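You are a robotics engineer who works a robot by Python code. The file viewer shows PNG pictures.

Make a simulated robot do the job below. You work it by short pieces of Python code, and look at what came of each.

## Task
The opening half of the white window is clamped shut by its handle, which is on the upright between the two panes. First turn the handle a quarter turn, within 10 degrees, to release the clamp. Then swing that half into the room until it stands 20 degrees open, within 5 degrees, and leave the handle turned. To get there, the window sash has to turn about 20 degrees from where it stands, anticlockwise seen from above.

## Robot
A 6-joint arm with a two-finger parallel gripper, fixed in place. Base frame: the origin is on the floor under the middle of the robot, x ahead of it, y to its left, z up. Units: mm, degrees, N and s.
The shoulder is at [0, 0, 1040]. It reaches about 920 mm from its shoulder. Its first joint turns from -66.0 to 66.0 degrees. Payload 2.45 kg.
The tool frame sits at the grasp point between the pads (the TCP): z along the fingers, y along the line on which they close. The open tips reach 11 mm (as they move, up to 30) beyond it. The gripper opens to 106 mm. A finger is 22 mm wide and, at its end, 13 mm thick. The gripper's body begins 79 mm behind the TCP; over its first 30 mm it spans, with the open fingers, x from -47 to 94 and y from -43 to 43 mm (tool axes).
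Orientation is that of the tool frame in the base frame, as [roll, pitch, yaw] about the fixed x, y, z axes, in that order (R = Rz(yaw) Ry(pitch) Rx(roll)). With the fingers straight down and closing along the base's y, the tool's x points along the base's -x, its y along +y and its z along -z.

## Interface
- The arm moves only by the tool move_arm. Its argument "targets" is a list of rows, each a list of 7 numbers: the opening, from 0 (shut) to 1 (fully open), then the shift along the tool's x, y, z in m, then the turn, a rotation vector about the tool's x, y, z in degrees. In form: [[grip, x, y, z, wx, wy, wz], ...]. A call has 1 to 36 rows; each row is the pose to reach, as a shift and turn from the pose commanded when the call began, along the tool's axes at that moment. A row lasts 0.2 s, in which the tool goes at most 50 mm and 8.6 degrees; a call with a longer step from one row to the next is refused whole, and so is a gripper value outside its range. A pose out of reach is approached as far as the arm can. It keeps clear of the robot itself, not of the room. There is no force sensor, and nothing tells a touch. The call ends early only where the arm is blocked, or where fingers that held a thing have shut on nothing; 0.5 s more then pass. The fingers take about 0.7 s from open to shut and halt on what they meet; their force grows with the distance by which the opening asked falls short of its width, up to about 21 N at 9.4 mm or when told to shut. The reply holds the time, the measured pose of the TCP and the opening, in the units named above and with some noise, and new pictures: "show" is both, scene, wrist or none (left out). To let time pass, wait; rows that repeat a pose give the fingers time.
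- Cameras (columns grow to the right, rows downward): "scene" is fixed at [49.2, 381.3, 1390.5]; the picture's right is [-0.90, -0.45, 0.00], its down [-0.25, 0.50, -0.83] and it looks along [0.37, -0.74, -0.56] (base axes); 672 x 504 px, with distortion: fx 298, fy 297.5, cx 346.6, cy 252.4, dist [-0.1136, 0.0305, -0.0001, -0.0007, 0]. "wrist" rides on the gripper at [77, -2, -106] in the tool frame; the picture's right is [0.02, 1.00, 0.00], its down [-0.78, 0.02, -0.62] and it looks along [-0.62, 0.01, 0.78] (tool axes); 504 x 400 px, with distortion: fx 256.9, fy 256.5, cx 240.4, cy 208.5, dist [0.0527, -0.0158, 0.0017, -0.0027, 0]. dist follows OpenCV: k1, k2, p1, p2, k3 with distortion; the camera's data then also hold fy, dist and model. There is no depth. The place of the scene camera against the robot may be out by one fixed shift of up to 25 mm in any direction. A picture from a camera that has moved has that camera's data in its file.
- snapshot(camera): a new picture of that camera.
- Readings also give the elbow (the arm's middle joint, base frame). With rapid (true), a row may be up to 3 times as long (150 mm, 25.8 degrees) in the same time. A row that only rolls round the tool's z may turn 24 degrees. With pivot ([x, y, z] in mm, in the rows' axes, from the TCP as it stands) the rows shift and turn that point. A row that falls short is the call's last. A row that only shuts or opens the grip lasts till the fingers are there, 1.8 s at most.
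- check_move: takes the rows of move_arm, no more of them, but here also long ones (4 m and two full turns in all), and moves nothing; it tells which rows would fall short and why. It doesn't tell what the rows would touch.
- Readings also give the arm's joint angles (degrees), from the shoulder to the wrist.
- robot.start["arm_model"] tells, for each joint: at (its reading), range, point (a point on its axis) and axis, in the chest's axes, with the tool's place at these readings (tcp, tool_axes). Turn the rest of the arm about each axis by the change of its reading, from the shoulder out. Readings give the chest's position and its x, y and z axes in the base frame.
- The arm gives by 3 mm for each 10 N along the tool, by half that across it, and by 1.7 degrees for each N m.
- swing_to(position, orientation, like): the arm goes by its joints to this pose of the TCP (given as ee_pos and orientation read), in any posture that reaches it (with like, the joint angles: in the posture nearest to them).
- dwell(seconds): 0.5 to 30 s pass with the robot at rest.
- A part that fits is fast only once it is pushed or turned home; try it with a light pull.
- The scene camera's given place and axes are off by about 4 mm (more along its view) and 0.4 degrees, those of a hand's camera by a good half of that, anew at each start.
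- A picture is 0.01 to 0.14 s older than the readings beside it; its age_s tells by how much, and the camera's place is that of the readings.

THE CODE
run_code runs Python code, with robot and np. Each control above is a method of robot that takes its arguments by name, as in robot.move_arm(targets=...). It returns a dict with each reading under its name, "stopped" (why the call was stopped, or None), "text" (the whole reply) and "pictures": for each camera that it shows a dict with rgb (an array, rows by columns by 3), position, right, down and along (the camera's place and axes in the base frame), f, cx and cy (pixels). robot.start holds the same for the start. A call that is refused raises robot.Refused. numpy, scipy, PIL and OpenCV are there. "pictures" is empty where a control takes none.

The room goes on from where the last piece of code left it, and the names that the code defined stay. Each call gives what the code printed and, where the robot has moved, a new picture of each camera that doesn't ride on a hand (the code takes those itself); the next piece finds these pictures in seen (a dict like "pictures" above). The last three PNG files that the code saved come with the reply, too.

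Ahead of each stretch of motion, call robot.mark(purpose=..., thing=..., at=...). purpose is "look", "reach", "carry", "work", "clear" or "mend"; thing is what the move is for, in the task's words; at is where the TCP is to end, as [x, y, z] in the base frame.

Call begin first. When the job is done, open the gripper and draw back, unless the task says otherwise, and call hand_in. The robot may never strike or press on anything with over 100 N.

Request:
begin()

```text
The code runs in /workdir/runs/start0.
time: 0.0
ee_pos: [188.9, -238.4, 1145.5]
orientation: [-180.0, 0.0, 180.0]
opening: 105.8
joint angles: [51.6, -15.3, 0.0, 83.8, 0.0, 90.0, -51.6]
elbow: [-48.3, 66.0, 1341.2]
chest position: [1.4, -0.1, 1039.6]
chest axes: [[1.0, 0.0, 0.0], [0.0, 1.0, 0.0], [0.0, 0.0, 1.0]]
at 0 s; pictures: scene
```

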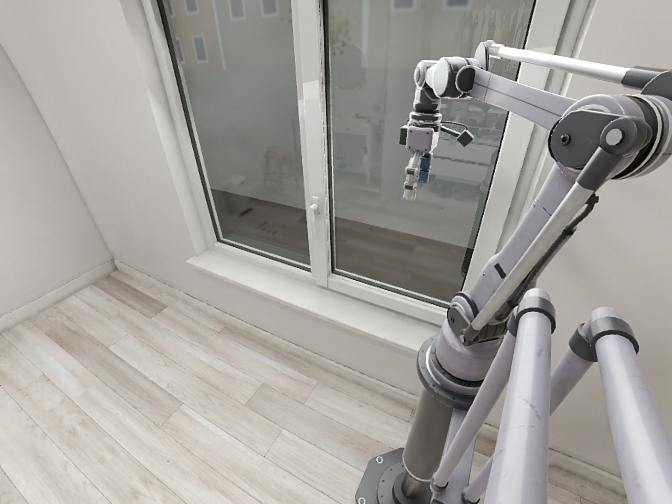

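```python
import json
from PIL import Image
print({k:v for k,v in robot.start.items() if k not in('pictures',)})
s=robot.snapshot(camera='scene'); w=robot.snapshot(camera='wrist')
for r in (s,w):
    for k,p in r['pictures'].items():
        print(k,{a:b for a,b in p.items() if a!='rgb'})
S0=s['pictures']['scene'];W0=w['pictures']['wrist']
Image.fromarray(S0['rgb']).resize((1344,1008),Image.LANCZOS).save('s0.png')
Image.fromarray(S0['rgb']).crop((270,160,370,260)).resize((1000,1000),Image.BICUBIC).save('s0c.png')
Image.fromarray(W0['rgb']).resize((1008,800),Image.LANCZOS).save('w0.png')
```

```text
{'stopped': None, 'text': 'time: 0.0\nee_pos: [188.9, -238.4, 1145.5]\norientation: [-180.0, 0.0, 180.0]\nopening: 105.8\njoint angles: [51.6, -15.3, 0.0, 83.8, 0.0, 90.0, -51.6]\nelbow: [-48.3, 66.0, 1341.2]\nchest position: [1.4, -0.1, 1039.6]\nchest axes: [[1.0, 0.0, 0.0], [0.0, 1.0, 0.0], [0.0, 0.0, 1.0]]', 'time': 0.0, 'ee_pos': [188.9, -238.4, 1145.5], 'orientation': [-180.0, 0.0, 180.0], 'opening': 105.8, 'joint angles': [51.6, -15.3, 0.0, 83.8, 0.0, 90.0, -51.6], 'elbow': [-48.3, 66.0, 1341.2], 'chest position': [1.4, -0.1, 1039.6], 'chest axes': [[1.0, 0.0, 0.0], [0.0, 1.0, 0.0], [0.0, 0.0, 1.0]], 'arm_model': {'at': [51.56, -15.27, 0.0, 83.8, -0.01, 90.0, -51.56], 'range': [[-64.0, 64.0], [-52.0, 84.0], [0.0, 0.0], [28.0, 167.0], [-164.0, 164.0], [-115.0, 115.0], [-172.0, 172.0]], 'point': [[0.0, 0.0, -115.0], [0.0, 0.0, 0.0], [-15.3, 19.3, 90.3], [-51.1, 64.4, 301.0], [126.9, -159.9, 332.1], [189.1, -238.2, 332.1], [189.1, -238.2, 268.1]], 'axis': [[0.0, 0.0, -1.0], [0.0, 0.0, 0.0], [0.0, 0.0, 0.0], [0.0, 0.0, 0.0], [0.6217, -0.7833, 0.0], [0.7833, 0.6217, -0.0001], [0.0, -0.0001, -1.0]], 'slides': [False, False, False, False, False, False, False], 'tcp': [189.1, -238.3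, 106.1], 'tool_axes': [[-1.0, 0.0, 0.0], [0.0, 1.0, -0.0001], [0.0, -0.0001, -1.0]]}}
scene {'position': array([  49.2,  381.3, 1390.5]), 'right': array([-0.8952, -0.4457,  0.    ]), 'down': array([-0.2498,  0.5017, -0.8282]), 'along': array([ 0.3691, -0.7414, -0.5605]), 'f': 298.0, 'cx': 346.6, 'cy': 252.4, 'fy': 297.5, 'dist': array([-1.136e-01,  3.050e-02, -1.000e-04, -7.000e-04,  0.000e+00]), 'model': 'radial', 'age_s': 0.066}
wrist {'position': array([ 112. , -238.4, 1252.1]), 'right': array([-2.120e-02,  9.998e-01, -2.000e-04]), 'down': array([0.7841, 0.0167, 0.6204]), 'along': array([ 0.6202,  0.013 , -0.7843]), 'f': 256.9, 'cx': 240.4, 'cy': 208.5, 'fy': 256.5, 'dist': array([ 0.0527, -0.0158,  0.0017, -0.0027,  0.    ]), 'model': 'radial', 'age_s': 0.066}
at 0 s; pictures: s0.png, s0c.png, w0.png
```

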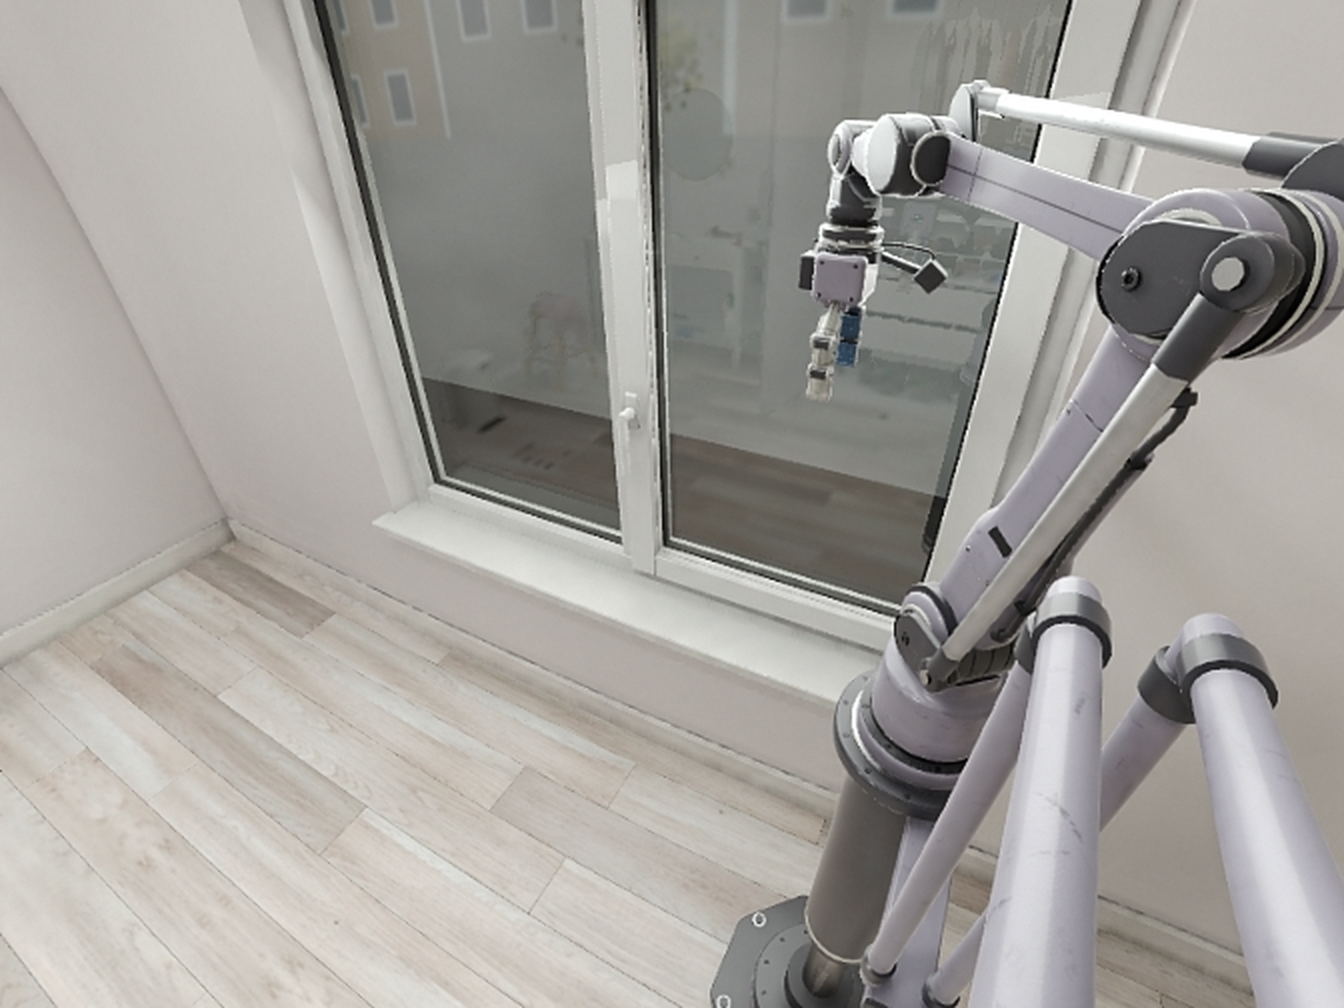

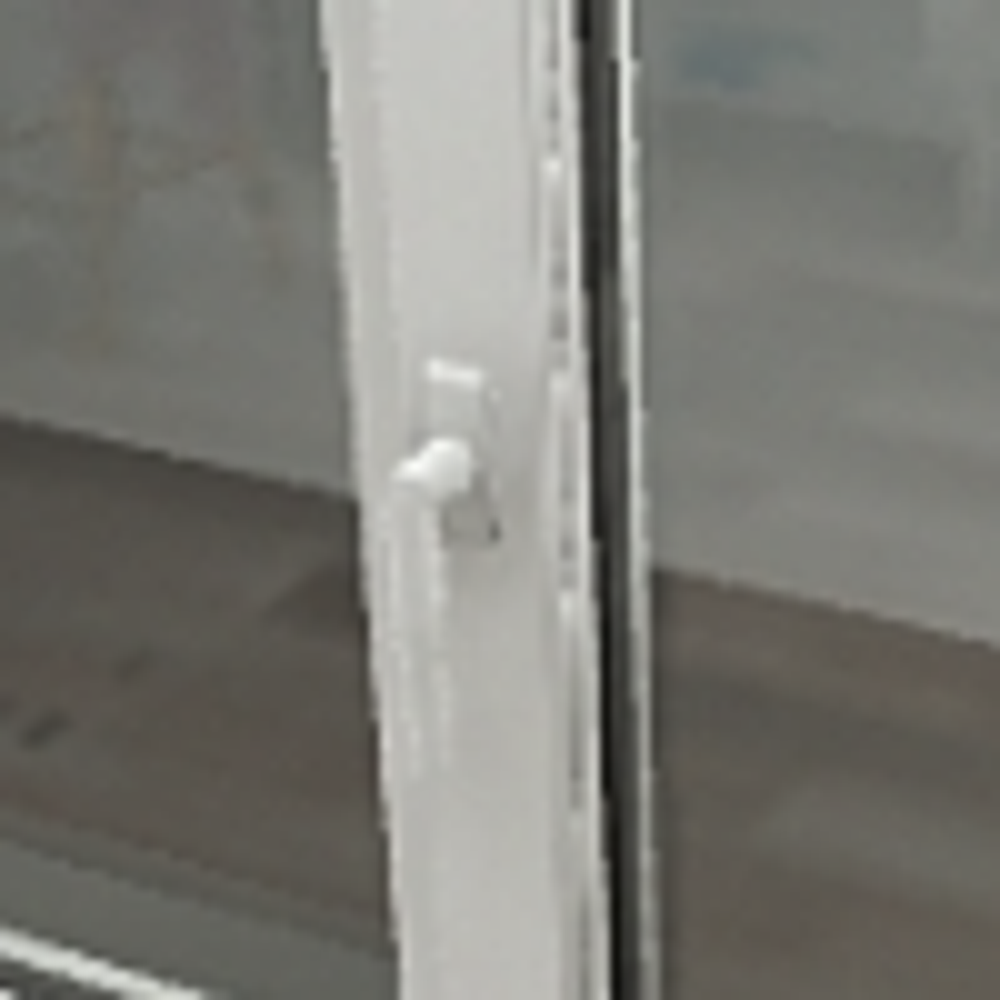

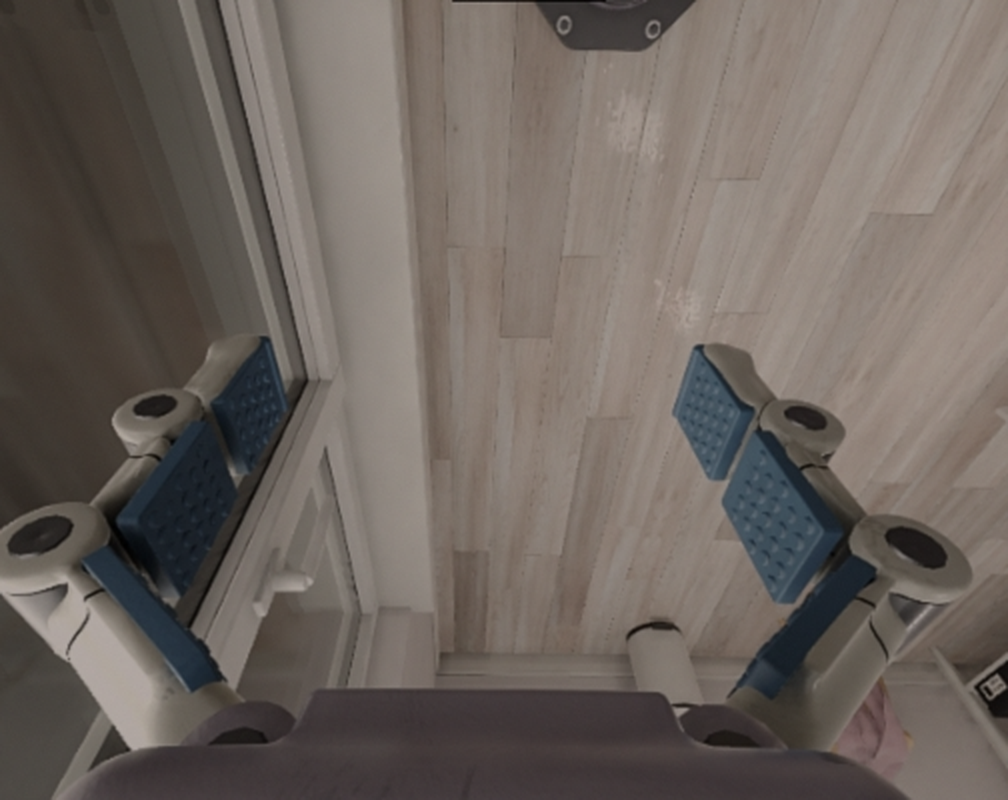

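```python
import cv2
from scipy.spatial.transform import Rotation as Rot
def KD(p): return np.array([[p['f'],0,p['cx']],[0,p['fy'],p['cy']],[0,0,1.]]),np.array(p['dist'])
def RC(p): return np.array([p['right'],p['down'],p['along']]).T
def ray(p,u,v):
    K,D=KD(p)
    n=cv2.undistortPointsIter(np.array([[[u,v]]],float),K,D,None,None,(3,100,1e-9))[0,0]
    d=RC(p)@np.array([n[0],n[1],1]); return np.array(p['position']),d/np.linalg.norm(d)
def proj(p,X):
    K,D=KD(p); X=np.atleast_2d(X).astype(float)
    Xc=(X-p['position'])@RC(p)
    return cv2.projectPoints(Xc,np.zeros(3),np.zeros(3),K,D)[0][:,0]
def tri(*rs):
    A=np.zeros((3,3));b=np.zeros(3)
    for o,d in rs:
        M=np.eye(3)-np.outer(d,d);A+=M;b+=M@o
    X=np.linalg.solve(A,b)
    return X,[float(np.linalg.norm(np.cross(X-o,d))) for o,d in rs]
def hit(r,ax,val):
    o,d=r; return o+d*(val-o[ax])/d[ax]
def crop(p,box,name,sc=8,stretch=True,pts=None):
    x0,y0,x1,y1=box
    a=p['rgb'][y0:y1,x0:x1].astype(float)
    if stretch:
        lo,hi=np.percentile(a,[1,99.8]) if stretch is True else stretch; a=np.clip((a-lo)/(hi-lo),0,1)*255
    a=cv2.resize(a.astype(np.uint8),None,fx=sc,fy=sc,interpolation=cv2.INTER_CUBIC)
    st=10 if sc>=6 else 20
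    for x in range((x0//st+1)*st,x1,st):
        X=int((x-x0+.5)*sc);cv2.line(a,(X,0),(X,10),(255,255,0),1);cv2.putText(a,str(x),(X-14,24),0,.42,(255,255,0),1)
    for y in range((y0//st+1)*st,y1,st):
        Y=int((y-y0+.5)*sc);cv2.line(a,(0,Y),(10,Y),(255,255,0),1);cv2.putText(a,str(y),(12,Y+4),0,.42,(255,255,0),1)
    if pts is not None:
        for u,v in pts: cv2.circle(a,(int((u-x0+.5)*sc),int((v-y0+.5)*sc)),2,(255,0,0),-1)
    Image.fromarray(a).save(name)
np.set_printoptions(precision=1,suppress=True)
def avg(cam,n=8):
    ps=[robot.snapshot(camera=cam)['pictures'][cam] for i in range(n)]
    p=dict(ps[-1]);p['rgb']=np.mean([q['rgb'] for q in ps],0)
    for k in('position','right','down','along'): p[k]=np.mean([q[k] for q in ps],0)
    return p
S0=avg('scene');W0=avg('wrist')
crop(W0,(100,170,230,330),'w0c.png',7)
crop(S0,(290,180,350,300),'s0c.png',10)
crop(S0,(420,0,620,340),'s0d.png',4)
print(tri(ray(S0,311,207.5),ray(W0,154,290)))
for uv in [(118,270),(250,341),(410,425)]: print(hit(ray(S0,*uv),2,0))
```

```text
(array([ 577.6, -405.3,  940.4]), [2.4640838339335263, 2.4640838339336466])
[2510.2 -403.2    0. ]
[1057.9 -373.7    0. ]
[  73.5 -321.     0. ]
at 0 s; pictures: w0c.png, s0c.png, s0d.png
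```

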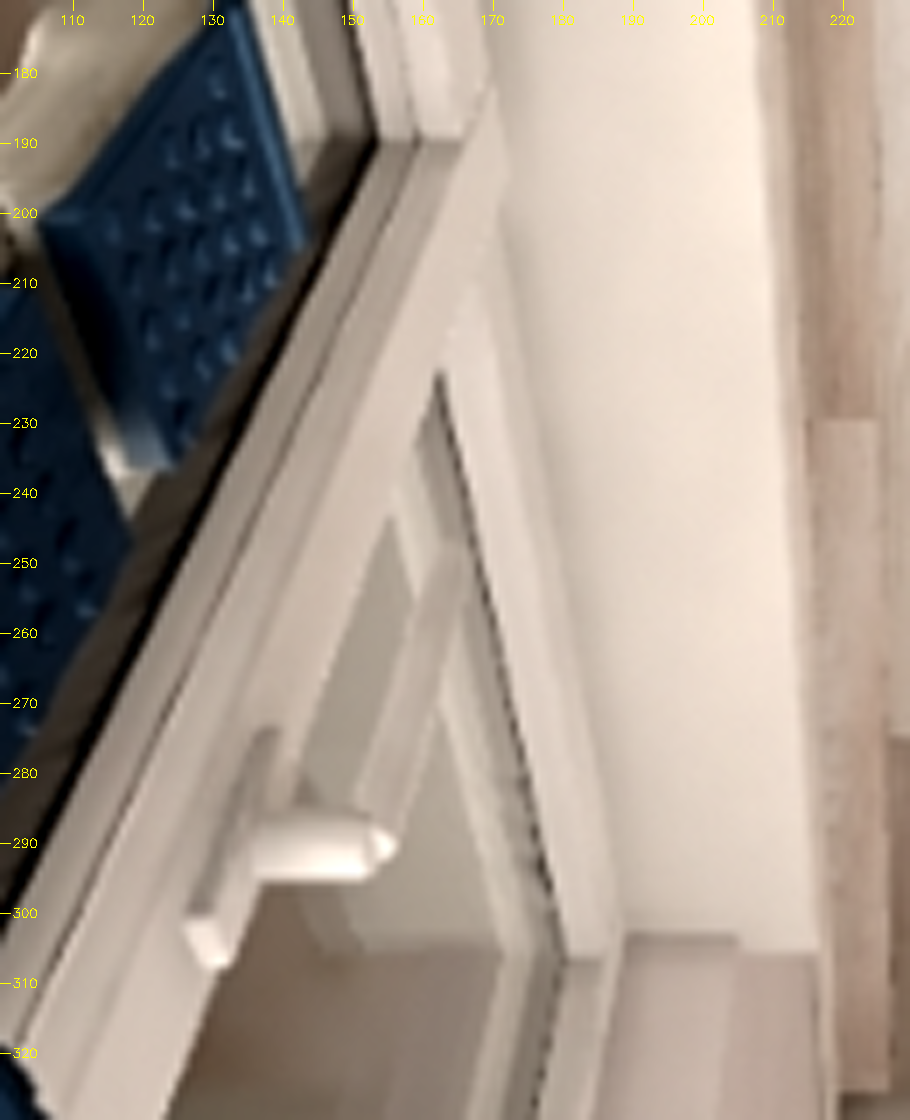

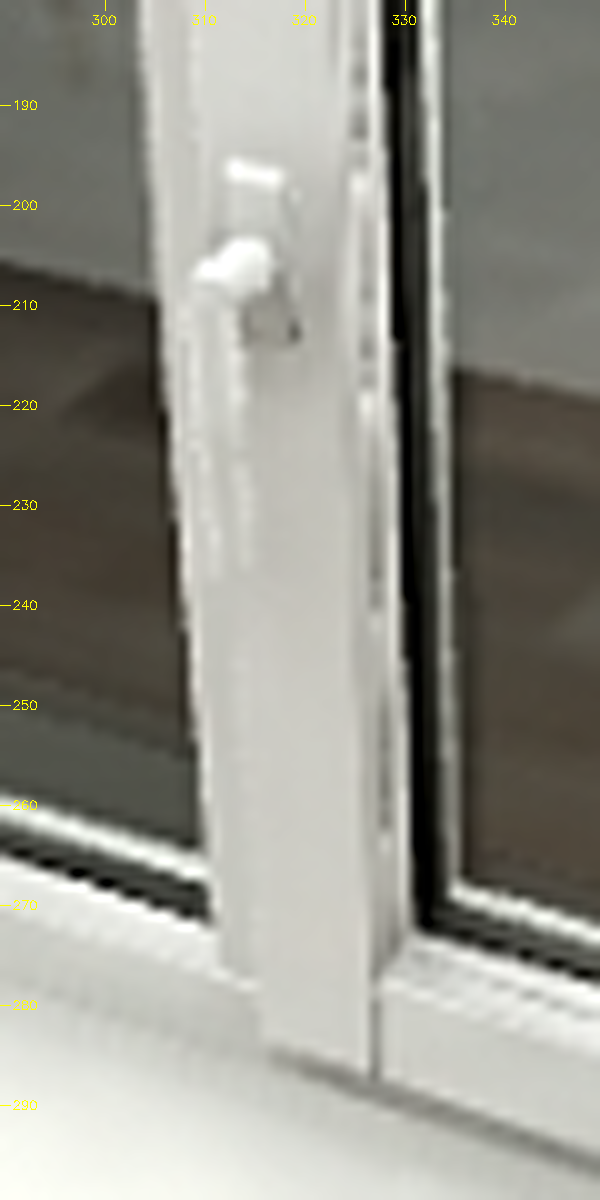

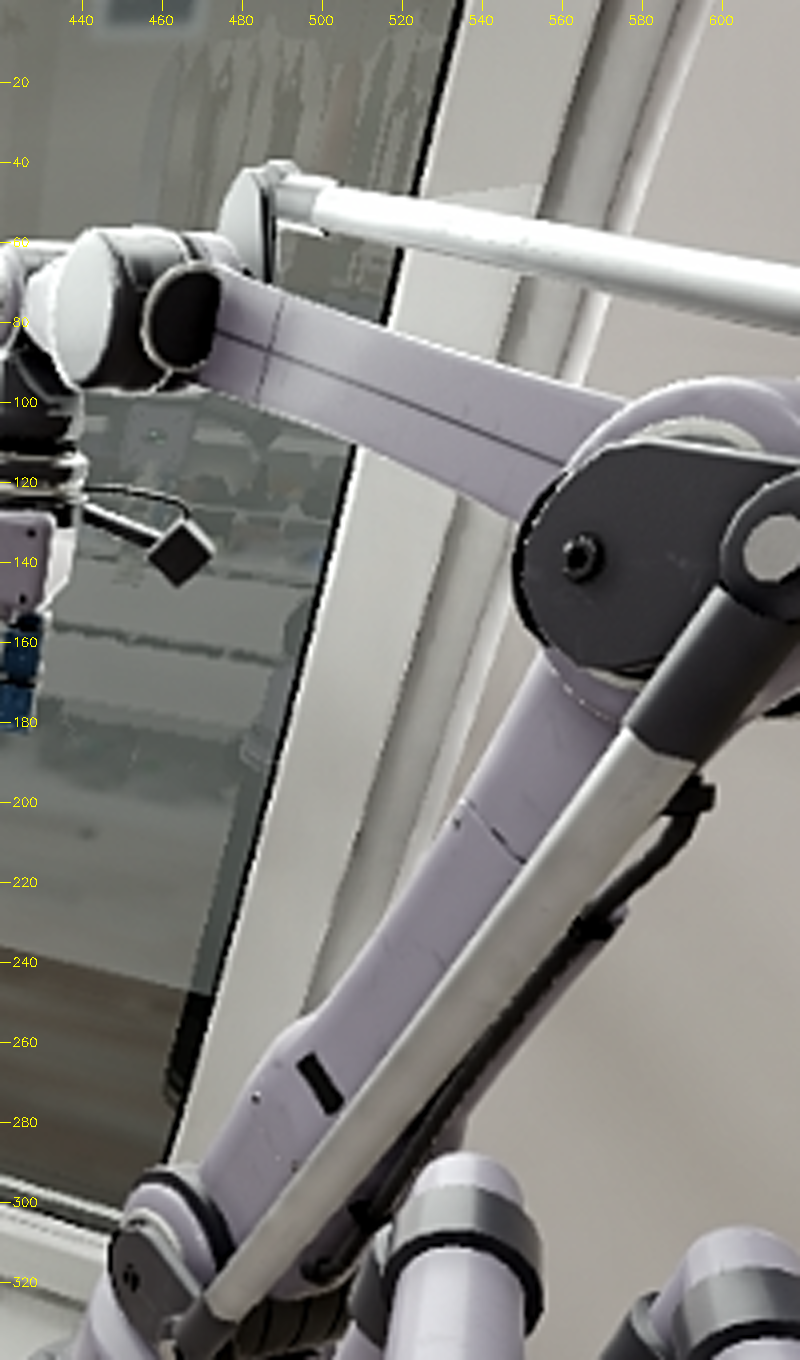

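```python
prs={'hubtip':((310,207),(155,290.3)),'plate_top':((315,196.8),(129.3,304)),'plate_bot_r':((319,213),(137.5,274)),'lever_end':((312.5,237),(163.5,248.5)),'glass corner':((331,272),(153,190)),'stile bot':((327,287.5),(170,181)),'sillcorner':((186.5,261.5),(217.5,310)),'farglass':((216.5,241),(180,306.5))}
for k,(a,b) in prs.items(): print(k,tri(ray(S0,*a),ray(W0,*b)))
def edge(p,a,b,n=40,w=3,mode='dark'):
    from scipy.ndimage import map_coordinates,gaussian_filter1d
    g=p['rgb'].astype(float).mean(2);a=np.array(a,float);b=np.array(b,float)
    t=(b-a)/np.linalg.norm(b-a);nn=np.array([-t[1],t[0]]);out=[]
    ss=np.arange(-w,w+.01,.1)
    for f in np.linspace(0,1,n):
        c=a+(b-a)*f;P=c+ss[:,None]*nn
        v=map_coordinates(g,[P[:,1],P[:,0]],order=3)
        if mode=='dark': i=np.argmin(v)
        elif mode=='bright': i=np.argmax(v)
        else: i=np.argmax(np.abs(np.gradient(v)))
        out.append(P[i])
    return np.array(out)
def plane(p,pts):
    D=np.array([ray(p,*q)[1] for q in pts])
    for it in range(3):
        n=np.linalg.svd(D)[2][2];r=D@n;k=np.abs(r)<=max(2*r.std(),1e-4);D=D[k]
    return n,r.std()*p['f']
def hdir(p,pts):
    n,e=plane(p,pts);d=np.cross(n,[0,0,1]);d*=np.sign(d[0]);return np.degrees(np.arctan2(d[1],d[0])),e
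print(hdir(S0,edge(S0,(335,273.5),(444,308))))
print(hdir(S0,edge(S0,(222,242),(308,271))))
print(hdir(S0,edge(S0,(190,263),(415,351),mode='g')))
print(hdir(W0,edge(W0,(195,5),(216,300),mode='g')))
print(hdir(W0,edge(W0,(116,5),(152,185))))
crop(S0,(170,200,470,380),'a.png',4)
crop(W0,(60,0,260,200),'b.png',5)
```

```text
hubtip (array([ 580.1, -403.9,  941. ]), [3.8127027774367237, 3.812702777436733])
plate_top (array([ 587.3, -448.4,  963.4]), [0.7984068808876391, 0.7984068808876097])
plate_bot_r (array([ 574.9, -449.7,  901.3]), [1.0146237493092105, 1.014623749309123])
lever_end (array([ 589.7, -417.9,  812.7]), [0.35468437801682273, 0.35468437801678604])
glass corner (array([ 558.4, -492.5,  605.4]), [0.6343624588113309, 0.6343624588112637])
stile bot (array([ 560.1, -454.4,  548. ]), [0.7370755835074295, 0.7370755835072342])
sillcorner (array([1317.6, -325.3,  536.4]), [11.573158749002763, 11.573158749002843])
farglass (array([1278.6, -507.5,  555.4]), [0.4153113756428587, 0.415311375642741])
(np.float64(-0.2818426167375407), np.float64(0.11113586368140833))
(np.float64(-0.37212607856341823), np.float64(0.14464097185015268))
(np.float64(-0.15905186162192086), np.float64(0.12106285471256932))
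(np.float64(-0.0427905540089007), np.float64(0.2868336019936098))
(np.float64(-3.2711649927570856), np.float64(1.610877066992482))
at 0 s; pictures: a.png, b.png
```

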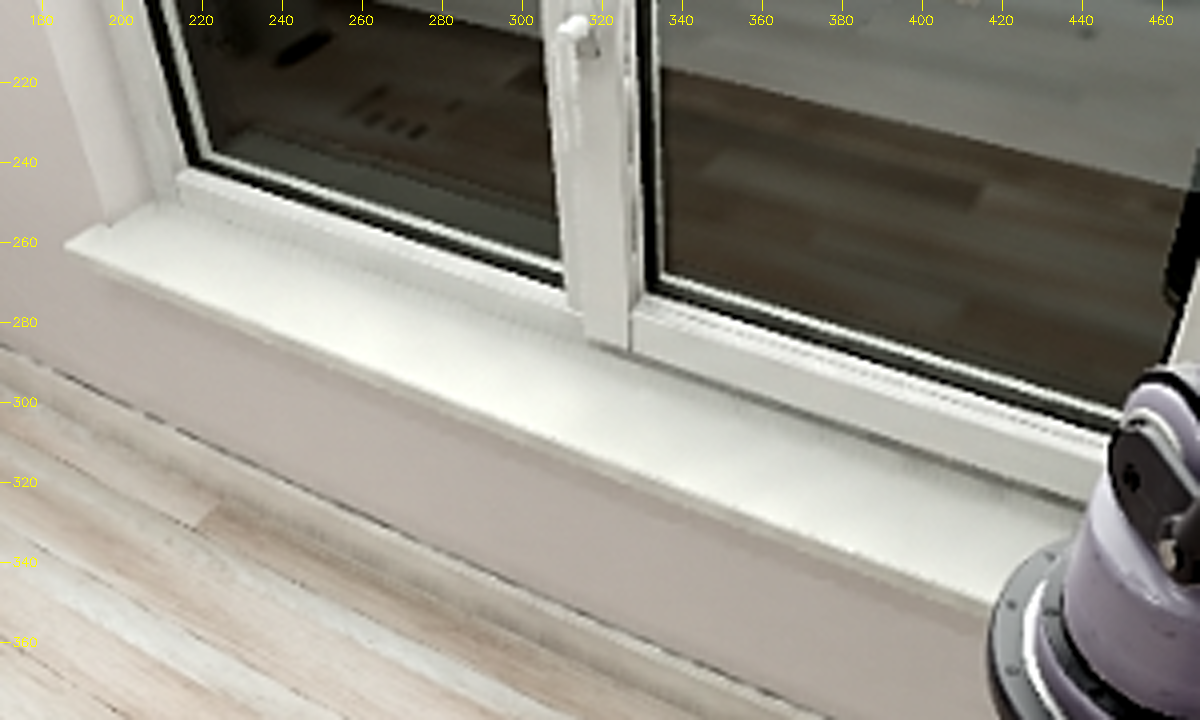

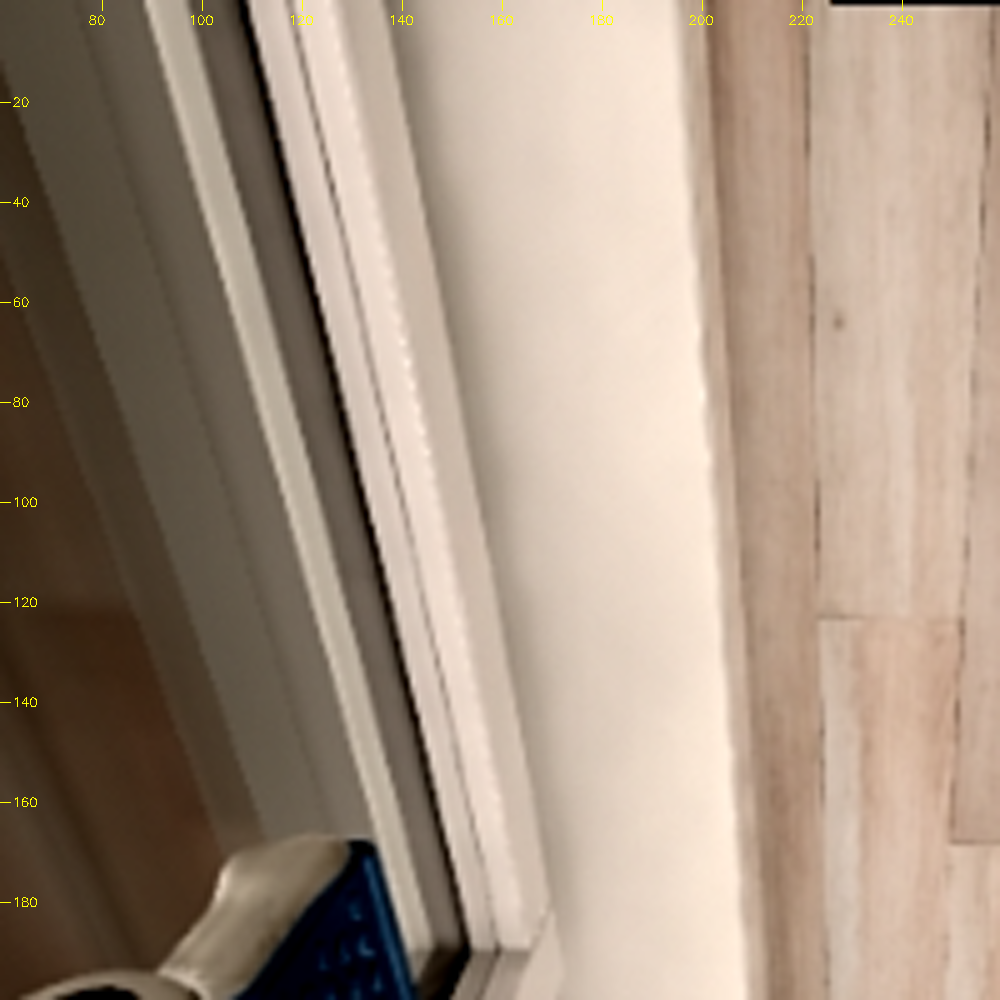

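```python
for uv in [(567,10),(556,50),(523,160),(497,250),(535,5),(465,280),(327,287),(315.5,284),(588,10),(596,10)]: print(uv,hit(ray(S0,*uv),1,-455))
print(proj(S0,[[188.9,-238.4+59,1134.5],[188.9,-238.4-59,1134.5],[112,-238.4,1252]]))
crop(S0,(390,110,490,210),'a.png',9,pts=proj(S0,[[188.9,-238.4+59,1134.5],[188.9,-238.4-59,1134.5],[112,-238.4,1252]]))
def Rof(o): return Rot.from_euler('xyz',o,degrees=True).as_matrix()
def Rz(a): return Rot.from_euler('z',a,degrees=True).as_matrix()
def Ry(a): return Rot.from_euler('y',a,degrees=True).as_matrix()
def Rx(a): return Rot.from_euler('x',a,degrees=True).as_matrix()
cmdP=np.array([189.,-238.3,1146.]);cmdR=Rof([-180,0,180])
def rows(poses,P=None,R=None):
    P=cmdP if P is None else P;R=cmdR if R is None else R
    return [[float(g)]+list(R.T@(np.array(p)-P)/1000)+list(Rot.from_matrix(R.T@r).as_rotvec(degrees=True)) for g,p,r in poses]
Rup=np.array([[0,0,1],[-1,0,0],[0,-1,0]],float).T  # x up, z toward window
print(np.linalg.det(Rup))
Rdn=Rup@Rz(180)
H=np.array([585,-415,935.]);hinge=np.array([-45,-455,0.])
for nm,Rg in(('up',Rup),('dn',Rdn)):
  for sg in (1,-1):
    G=H+[0,0,-60]
    ps=[(.5,G+[0,100,0],Rg),(.5,G,Rg)]
    for a in (30,60,90): ps.append((0,H+Ry(sg*a)@(G-H),Ry(sg*a)@Rg))
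    _,G2,R2=ps[-1]
    for a in (5,10,15,20): ps.append((0,hinge+Rz(a)@(G2-hinge),Rz(a)@R2))
    _,G3,R3=ps[-1]
    ps.append((.5,G3-R3[:,2]*70,R3))
    print(nm,sg,robot.check_move(targets=rows(ps))['text'])
```

```text
(567, 10) [ -27.3 -455.  1492.9]
(556, 50) [ -29.3 -455.  1424.7]
(523, 160) [ -26.5 -455.  1185.6]
(497, 250) [ -31.6 -455.   916.8]
(535, 5) [  33.1 -455.  1502.5]
(465, 280) [  32.6 -455.   779.6]
(327, 287) [ 559.7 -455.   549.8]
(315.5, 284) [ 617.9 -455.   544.7]
(588, 10) [ -63.1 -455.  1491.6]
(596, 10) [ -76.3 -455.  1491. ]
[[407.  202.1]
 [421.3 183.7]
 [459.9 143.4]]
1.0
up 1 would fall short: row 5, 6, 7, 8, 9, 10 (row 5: joint 6 at its end (1 is at the shoulder); short by 6.0 mm and 7.0 degrees; no clear posture reaches the last pose from here; it does with the tool turned by [14.0, 5.0, 0.0] degrees about the base axes)
up -1 would fall short: row 3, 4, 5 (row 3: joint 2 at its end (1 is at the shoulder); short by 20.0 mm and 21.0 degrees; another posture of the arm reaches the last pose)
dn 1 would fall short: row 9, 10 (row 9: joint 3 at its end (1 is at the shoulder); short by 26.0 mm and 3.0 degrees; no clear posture reaches the last pose from here; it does with the tool turned by [0.0, 0.0, -15.0] degrees about the base axes)
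dn -1 would fall short: row 3, 4, 5, 6, 7, 8, 9, 10 (row 3: joint 2 at its end (1 is at the shoulder); short by 17.0 mm and 17.0 degrees; another posture of the arm reaches the last pose)
at 0 s; pictures: scene, a.png
```

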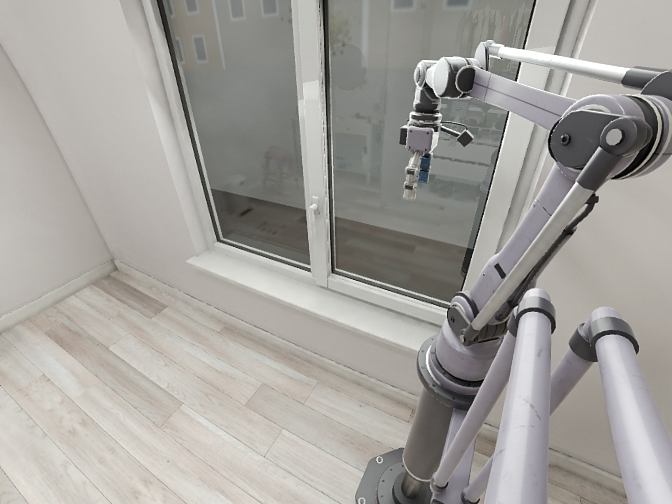

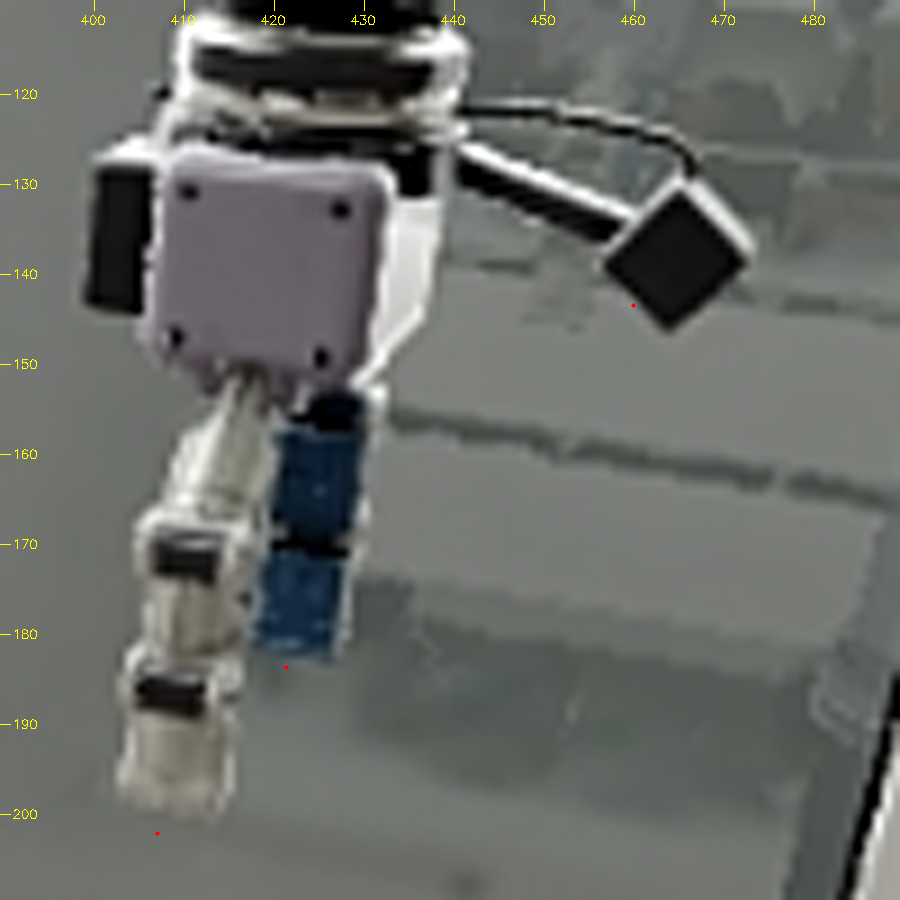

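```python
def ik(P,R,flip=False):
    w=np.array(P)-R[:,2]*226-[0,0,1040]
    h=np.degrees(np.arctan2(w[1],w[0]));r=np.hypot(w[0],w[1])-100;z=w[2];d=np.hypot(r,z)
    b=np.degrees(np.arctan2(r,z))
    q2=b-np.degrees(np.arccos((312**2+d*d-288**2)/(2*312*d)));q3=b+np.degrees(np.arccos((288**2+d*d-312**2)/(2*288*d)))
    # zero pose
    R0=(Rz(-51.56)@Ry(90)@Rx(-51.56)).T@Rof([-180,0,180])
    M=Rz(-h)@R@R0.T
    a,bb,c=Rot.from_matrix(M).as_euler('XYX',degrees=True)
    if flip: a,bb,c=(a%360)-180,-bb,(c%360)-180
    return np.array([-h,q2,q3,a,bb,c])
print(ik(cmdP,cmdR))
hinge=np.array([-30,-455,0.])
for nm,Rg0 in(('up',Rup),('dn',Rdn)):
 for tilt in (15,25):
  for sg in (1,):
    Rg=Rx(tilt)@Rg0
    G=H+[0,0,-75]
    ps=[(.5,G-Rg[:,2]*100,Rg),(.5,G,Rg)]
    for a in (30,60,90): ps.append((0,H+Ry(sg*a)@(G-H),Ry(sg*a)@Rg))
    _,G2,R2=ps[-1]
    for a in (10,20): ps.append((0,hinge+Rz(a)@(G2-hinge),Rz(a)@R2))
    _,G3,R3=ps[-1]
    ps.append((.5,G3-R3[:,2]*70,R3))
    print(nm,tilt,sg,Rg[:,2],robot.check_move(targets=rows(ps))['text'])
    for g,p,r in ps: print('   ',p,ik(p,r))
```

```text
[ 51.6 -15.3  83.8  -0.   90.  -51.6]
up 15 1 [ 0.  -1.  -0.3] would fall short: row 5, 6, 7, 8 (row 5: joint 6 at its end (1 is at the shoulder); short by 8.0 mm and 8.0 degrees; another posture of the arm reaches the last pose)
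    [ 585.  -318.4  885.9] [  9.7  69.3 135.6 -74.8  80.6 -92.5]
    [ 585. -415.  860.] [ 18.6  76.7 132.1 -74.2  72.1 -95. ]
    [ 547.5 -415.   870. ] [  18.8   75.1  133.8  -76.8   79.1 -123.4]
    [ 520.  -415.   897.5] [  19.    73.4  134.7  -82.5   84.1 -151.6]
    [ 510. -415.  935.] [ 19.1  71.8 134.6 -90.   85.9 180. ]
    [ 494.9 -321.8  935. ] [ 10.6  62.7 149.5 -90.   84.4 180. ]
    [ 463.8 -232.7  935. ] [  1.   56.8 163.2 -90.   84.  180. ]
    [ 457.7 -163.   935. ] [  -8.1   56.7  163.6  -90.    93.1 -180. ]
up 25 1 [ 0.  -0.9 -0.4] would fall short: row 5, 6, 7, 8 (row 5: joint 6 at its end (1 is at the shoulder); short by 8.0 mm and 8.0 degrees; another posture of the arm reaches the last pose)
    [ 585.  -324.4  902.3] [ 11.5  62.6 130.2 -64.5  79.5 -94.9]
    [ 585. -415.  860.] [ 19.8  72.1 128.7 -63.6  72.2 -98.6]
    [ 547.5 -415.   870. ] [  19.4   74.2  126.7  -68.4   84.1 -124.8]
    [ 520.  -415.   897.5] [  19.2   76.6  125.4  -77.8   92.7 -151.8]
    [ 510. -415.  935.] [  19.1   78.6  125.3  -90.    95.9 -180. ]
    [ 494.9 -321.8  935. ] [  10.6   66.8  142.3  -90.    94.4 -180. ]
    [ 463.8 -232.7  935. ] [   0.9   59.4  156.4  -90.    94.1 -180. ]
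    [ 469.9 -163.   935. ] [  -7.2   60.1  154.7  -90.   102.2 -180. ]
dn 15 1 [ 0.  -1.  -0.3] every row is in reach
    [ 585.  -318.4  885.9] [  9.7  69.3 135.6 -74.8  80.6  87.5]
    [ 585. -415.  860.] [ 18.6  76.7 132.1 -74.2  72.1  85. ]
    [ 547.5 -415.   870. ] [ 18.8  75.1 133.8 -76.8  79.1  56.6]
    [ 520.  -415.   897.5] [ 19.   73.4 134.7 -82.5  84.1  28.4]
    [ 510. -415.  935.] [ 19.1  71.8 134.6 -90.   85.9   0. ]
    [ 494.9 -321.8  935. ] [ 10.6  62.7 149.5 -90.   84.4   0. ]
    [ 463.8 -232.7  935. ] [  1.   56.8 163.2 -90.   84.    0. ]
    [ 457.7 -163.   935. ] [ -8.1  56.7 163.6 -90.   93.1   0. ]
dn 25 1 [ 0.  -0.9 -0.4] every row is in reach
    [ 585.  -324.4  902.3] [ 11.5  62.6 130.2 -64.5  79.5  85.1]
    [ 585. -415.  860.] [ 19.8  72.1 128.7 -63.6  72.2  81.4]
    [ 547.5 -415.   870. ] [ 19.4  74.2 126.7 -68.4  84.1  55.2]
    [ 520.  -415.   897.5] [ 19.2  76.6 125.4 -77.8  92.7  28.2]
    [ 510. -415.  935.] [ 19.1  78.6 125.3 -90.   95.9   0. ]
    [ 494.9 -321.8  935. ] [ 10.6  66.8 142.3 -90.   94.4   0. ]
    [ 463.8 -232.7  935. ] [  0.9  59.4 156.4 -90.   94.1   0. ]
    [ 469.9 -163.   935. ] [ -7.2  60.1 154.7 -90.  102.2   0. ]
at 0 s; pictures: scene
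```

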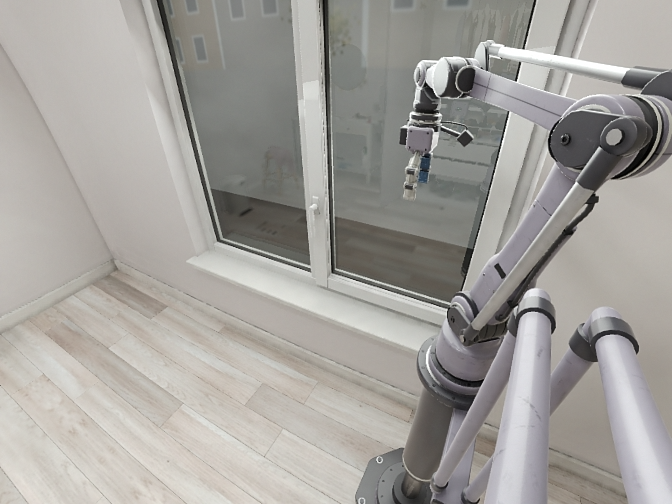

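```python
from scipy.spatial.transform import Slerp
tilt=18
Rg=Rx(tilt)@Rdn
G=H+[0,0,-78]
Ppre=G-Rg[:,2]*95
def ease(n):
    t=np.arange(1,n+1)/n; return (1-np.cos(np.pi*t))/2
def trap(n,k=3):
    v=np.minimum(1,np.minimum(np.arange(1,n+1),np.arange(n,0,-1))/(k+.5)); return np.cumsum(v)/v.sum()
sl=Slerp([0,1],Rot.from_matrix([cmdR,Rg]))
ps=[(1-0.45*s,cmdP+(Ppre-cmdP)*s,sl(s).as_matrix()) for s in trap(24)]
for g,p,r in ps[::2]+ps[-1:]: print(p,ik(p,r),p+r@[100,0,-110],p+r@[0,70,0],p+r@[0,-70,0])
print(Rot.from_matrix(cmdR.T@Rg).magnitude()*57.3)
print(robot.check_move(targets=rows(ps))['text'])
```

```text
[ 194.3 -239.5 1142.5] [ 51.  -15.3  84.5   0.1  89.  -50. ] [  92.9 -236.2 1251.2] [ 195.5 -169.5 1141.6] [ 193.  -309.4 1143.4]
[ 220.7 -245.2 1125.2] [ 48.  -15.4  88.2  -0.   83.7 -41.9] [ 113.5 -225.8 1226.4] [ 228.4 -175.8 1120.1] [ 213.  -314.6 1130.4]
[ 257.6 -253.3 1101. ] [ 43.3 -14.6  94.2  -2.   76.5 -29.6] [ 145.6 -211.5 1189.4] [ 274.6 -186.1 1090.7] [ 240.7 -320.4 1111.2]
[ 294.6 -261.3 1076.8] [ 38.1 -12.3 101.4  -6.5  70.  -16.2] [ 181.8 -198.  1150.1] [ 320.9 -198.  1062.5] [ 268.3 -324.6 1091. ]
[ 331.6 -269.4 1052.5] [ 32.7  -7.7 109.8 -13.4  65.   -1.5] [ 222.  -186.2 1109. ] [ 366.9 -211.4 1035.6] [ 296.2 -327.4 1069.5]
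[ 368.5 -277.4 1028.3] [ 27.5  -0.6 118.9 -22.3  62.   14.1] [ 266.2 -176.7 1066.7] [ 412.3 -226.  1010. ] [ 324.7 -328.9 1046.6]
[ 405.5 -285.5 1004.1] [ 22.8   8.9 127.8 -32.3  61.2  29.7] [ 314.1 -169.9 1023.8] [ 456.9 -241.7  985.7] [ 354.  -329.3 1022.4]
[ 442.4 -293.6  979.8] [ 18.8  20.1 135.3 -42.2  62.6  44.4] [ 365.4 -166.4  980.8] [ 500.5 -258.3  962.9] [ 384.4 -328.9  996.8]
[ 479.4 -301.6  955.6] [ 15.6  32.  140.  -51.4  65.7  57.6] [ 419.5 -166.6  938.4] [ 542.7 -275.4  941.4] [ 416.1 -327.9  969.8]
[ 516.4 -309.7  931.4] [ 13.2  44.1 141.4 -59.5  70.1  69.1] [ 476.  -170.8  897.1] [ 583.5 -292.7  921.1] [ 449.2 -326.7  941.6]
[ 553.3 -317.7  907.1] [ 11.6  56.4 139.3 -66.5  75.1  79.1] [ 534.2 -178.9  857.5] [ 622.7 -310.   902. ] [ 483.9 -325.4  912.3]
[ 579.7 -323.5  889.8] [ 10.8  65.9 135.4 -70.9  79.1  85.5] [ 576.5 -187.2  830.5] [ 649.7 -322.2  888.9] [ 509.7 -324.8  890.7]
[ 585.  -324.6  886.4] [ 10.6  67.9 134.3 -71.7  79.9  86.7] [ 585.  -189.1  825.2] [ 655.  -324.6  886.4] [ 515.  -324.6  886.4]
110.21992016070833
every row is in reach
at 0 s; pictures: scene
```

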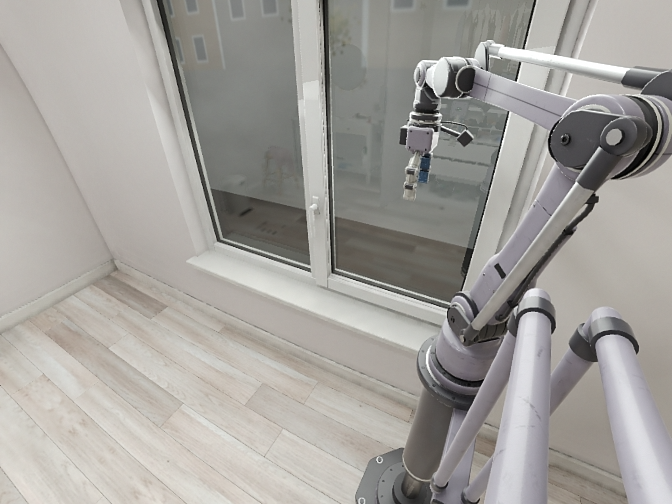

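```python
def go(ps):
    global cmdP,cmdR,last
    r=robot.move_arm(targets=rows(ps)); last=r
    print(r['text'],'| stopped:',r['stopped'])
    if r['stopped'] is None: cmdP,cmdR=np.array(ps[-1][1]),ps[-1][2]
    else: cmdP,cmdR=np.array(r['ee_pos']),Rof(r['orientation'])
    print('err',np.array(r['ee_pos'])-ps[-1][1],Rot.from_matrix(Rof(r['orientation'])@ps[-1][2].T).as_rotvec(degrees=True))
    return r
ps=[(1-0.45*s,cmdP+(Ppre-cmdP)*s,sl(s).as_matrix()) for s in trap(19)]
robot.mark(purpose='reach',thing='window handle',at=[float(x) for x in Ppre])
go(ps)
W1=avg('wrist');S1=avg('scene')
crop(W1,(0,0,504,400),'w1.png',2)
crop(W1,(170,70,310,330),'w1c.png',5)
```

```text
Traceback (most recent call last):
  File "code7", line 10, in <module>
    ps=[(1-0.45*s,cmdP+(Ppre-cmdP)*s,sl(s).as_matrix()) for s in trap(19)]
                                     ~~^^^
ValueError: Interpolation times must be within the range [0, 1], both inclusive.
at 0 s; pictures: none, as the robot has not moved
```

```python
ps=[(1-0.45*s,cmdP+(Ppre-cmdP)*s,sl(min(s,1.)).as_matrix()) for s in trap(19)]
robot.mark(purpose='reach',thing='window handle',at=[float(x) for x in Ppre])
go(ps)
W1=avg('wrist');S1=avg('scene')
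crop(W1,(0,0,504,400),'w1.png',2)
crop(W1,(170,70,310,330),'w1c.png',5)
```

```text
time: 4.2
ee_pos: [584.6, -323.3, 886.9]
orientation: [179.5, 72.0, 89.8]
opening: 59.4
joint angles: [10.5, 67.7, 0.0, 134.4, -71.7, 79.9, 86.8]
elbow: [283.2, -54.0, 1161.2]
joints allow a turn about the tool's z of: [80.0, -250.0]
chest position: [1.4, -0.1, 1039.6]
chest axes: [[1.0, 0.0, 0.0], [0.0, 1.0, 0.0], [0.0, 0.0, 1.0]] | stopped: None
err [-0.4  1.3  0.5] [-0.  -0.2  0.3]
at 4 s; pictures: scene, w1.png, w1c.png
```

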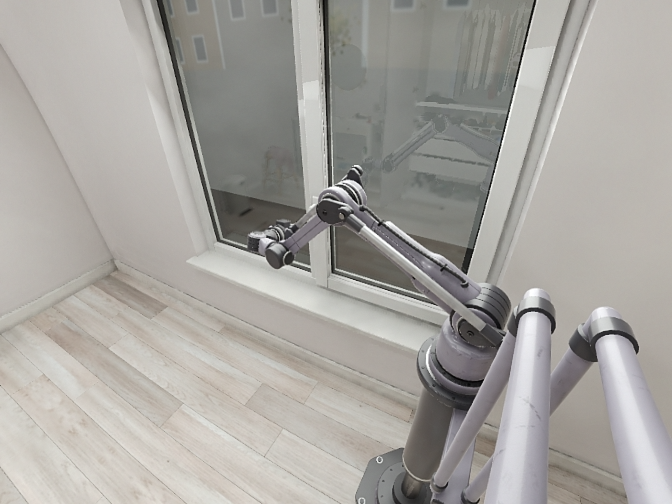

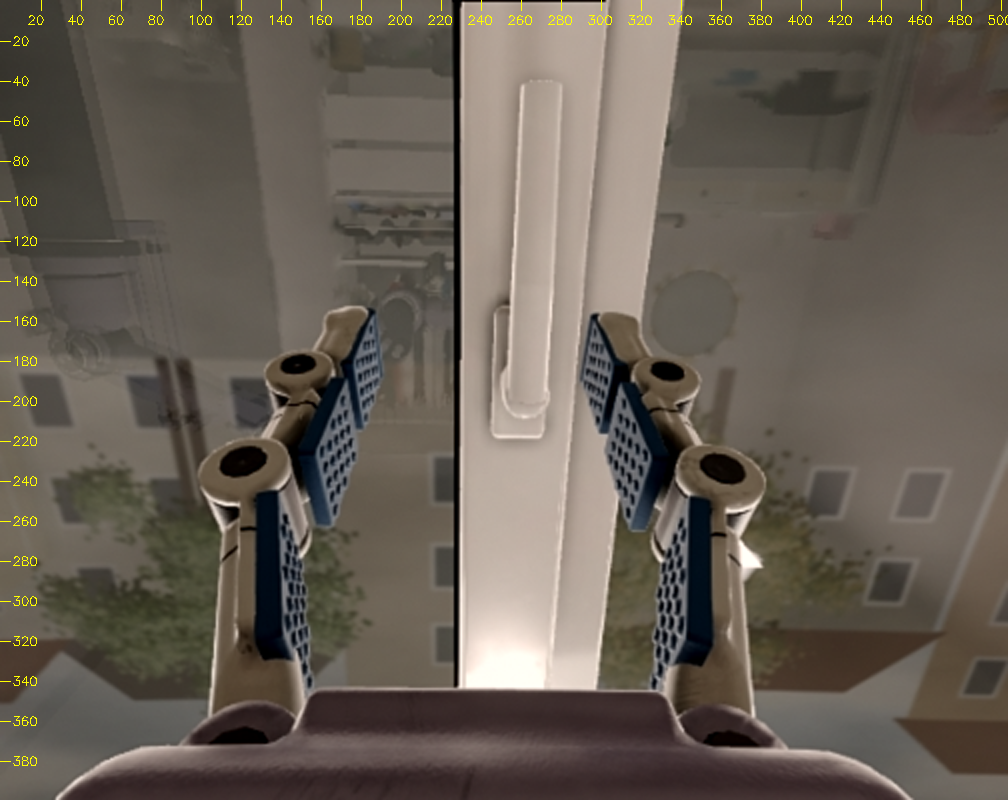

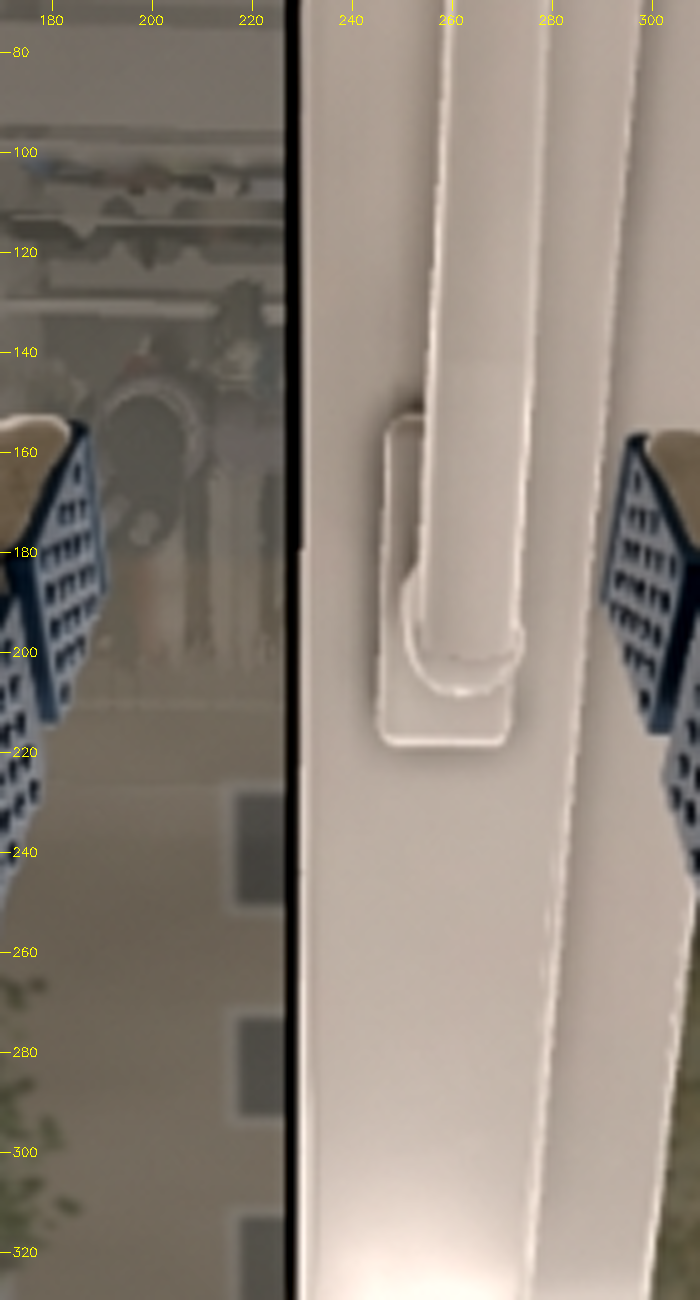

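```python
print(W1['position'],W1['along']*100,W1['right']*100)
prs={'lever top':((264,202),(155.5,290.3),(310,207)),'plate_top':((258.3,218.5),(131,303.5),(315,197.3)),'plate top -x':((245.5,218.5),(129.3,300.3),(317.7,197.8)),'plate_bot -x':((247,153),(139.5,273.5),(318.5,213.5)),'lever_end':((270.3,40),(165.5,248.5),(312.5,238))}
for k,(a,b,c) in prs.items(): print(k,tri(ray(W1,*a),ray(W0,*b)),tri(ray(W1,*a),ray(S0,*c)))
for y in (-405,-410,-415):
    print(y,[hit(ray(W1,*uv),1,y) for uv in [(260,42),(280.5,42),(256.8,120),(277,120),(254,190),(273.5,190),(264,202)]])
for y in (-450,-455):
    print(y,[hit(ray(W1,*uv),1,y) for uv in [(245.3,215),(271.3,215),(258,218.6),(251,152.5),(230,100),(295.5,100)]])
crop(W1,(230,20,310,230),'w1c.png',6)
crop(W0,(115,235,180,315),'w0c.png',14)
```

```text
[ 583.3 -198.   846.5] [  1.4 -93.7  34.8] [100.    0.9  -1.8]
lever top (array([ 606.9, -412.2,  919.1]), [0.6203965363291366, 0.6203965363293692]) (array([ 607.6, -437.5,  926.5]), [2.9921605016589186, 2.9921605016588497])
plate_top (array([ 605.9, -452.9,  951.4]), [1.1875955994678395, 1.1875955994680596]) (array([ 603.8, -465.9,  954.9]), [4.738241835955787, 4.738241835955969])
plate top -x (array([ 592.4, -453.1,  952. ]), [0.7371776042538976, 0.737177604253838]) (array([ 590.4, -464.9,  955.4]), [3.5368620560367368, 3.5368620560368105])
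plate_bot -x (array([ 593.1, -454.6,  883.8]), [0.7087731284994289, 0.7087731284996333]) (array([ 593.1, -473.5,  885.8]), [0.3764797704109574, 0.3764797704108999])
lever_end (array([ 606.3, -419.2,  797. ]), [0.018963365155077558, 0.018963365154900123]) (array([ 608.2, -443.5,  790.8]), [1.0186235653901239, 1.0186235653899145])
-405 [array([ 597.9, -405. ,  801.4]), array([ 611.9, -405. ,  801.2]), array([ 597.7, -405. ,  851.4]), array([ 613. , -405. ,  851.1]), array([ 597.6, -405. ,  906.7]), array([ 613.9, -405. ,  906.4]), array([ 606.5, -405. ,  917.2])]
-410 [array([ 598.2, -410. ,  800.4]), array([ 612.6, -410. ,  800.1]), array([ 598. , -410. ,  851.5]), array([ 613.7, -410. ,  851.2]), array([ 597.9, -410. ,  908.1]), array([ 614.6, -410. ,  907.9]), array([ 607. , -410. ,  918.9])]
-415 [array([ 598.6, -415. ,  799.3]), array([ 613.3, -415. ,  799. ]), array([ 598.4, -415. ,  851.6]), array([ 614.5, -415. ,  851.4]), array([ 598.2, -415. ,  909.6]), array([ 615.4, -415. ,  909.3]), array([ 607.6, -415. ,  920.6])]
-450 [array([ 592.5, -450. ,  947.4]), array([ 620., -450.,  947.]), array([ 606.1, -450. ,  951.3]), array([ 596.4, -450. ,  882.1]), array([ 576. , -450. ,  836.1]), array([ 635., -450.,  835.])]
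-455 [array([ 592.6, -455. ,  949.4]), array([ 620.7, -455. ,  949. ]), array([ 606.5, -455. ,  953.4]), array([ 596.6, -455. ,  882.8]), array([ 575.9, -455. ,  835.9]), array([ 636. , -455. ,  834.8])]
at 4 s; pictures: w1c.png, w0c.png
```

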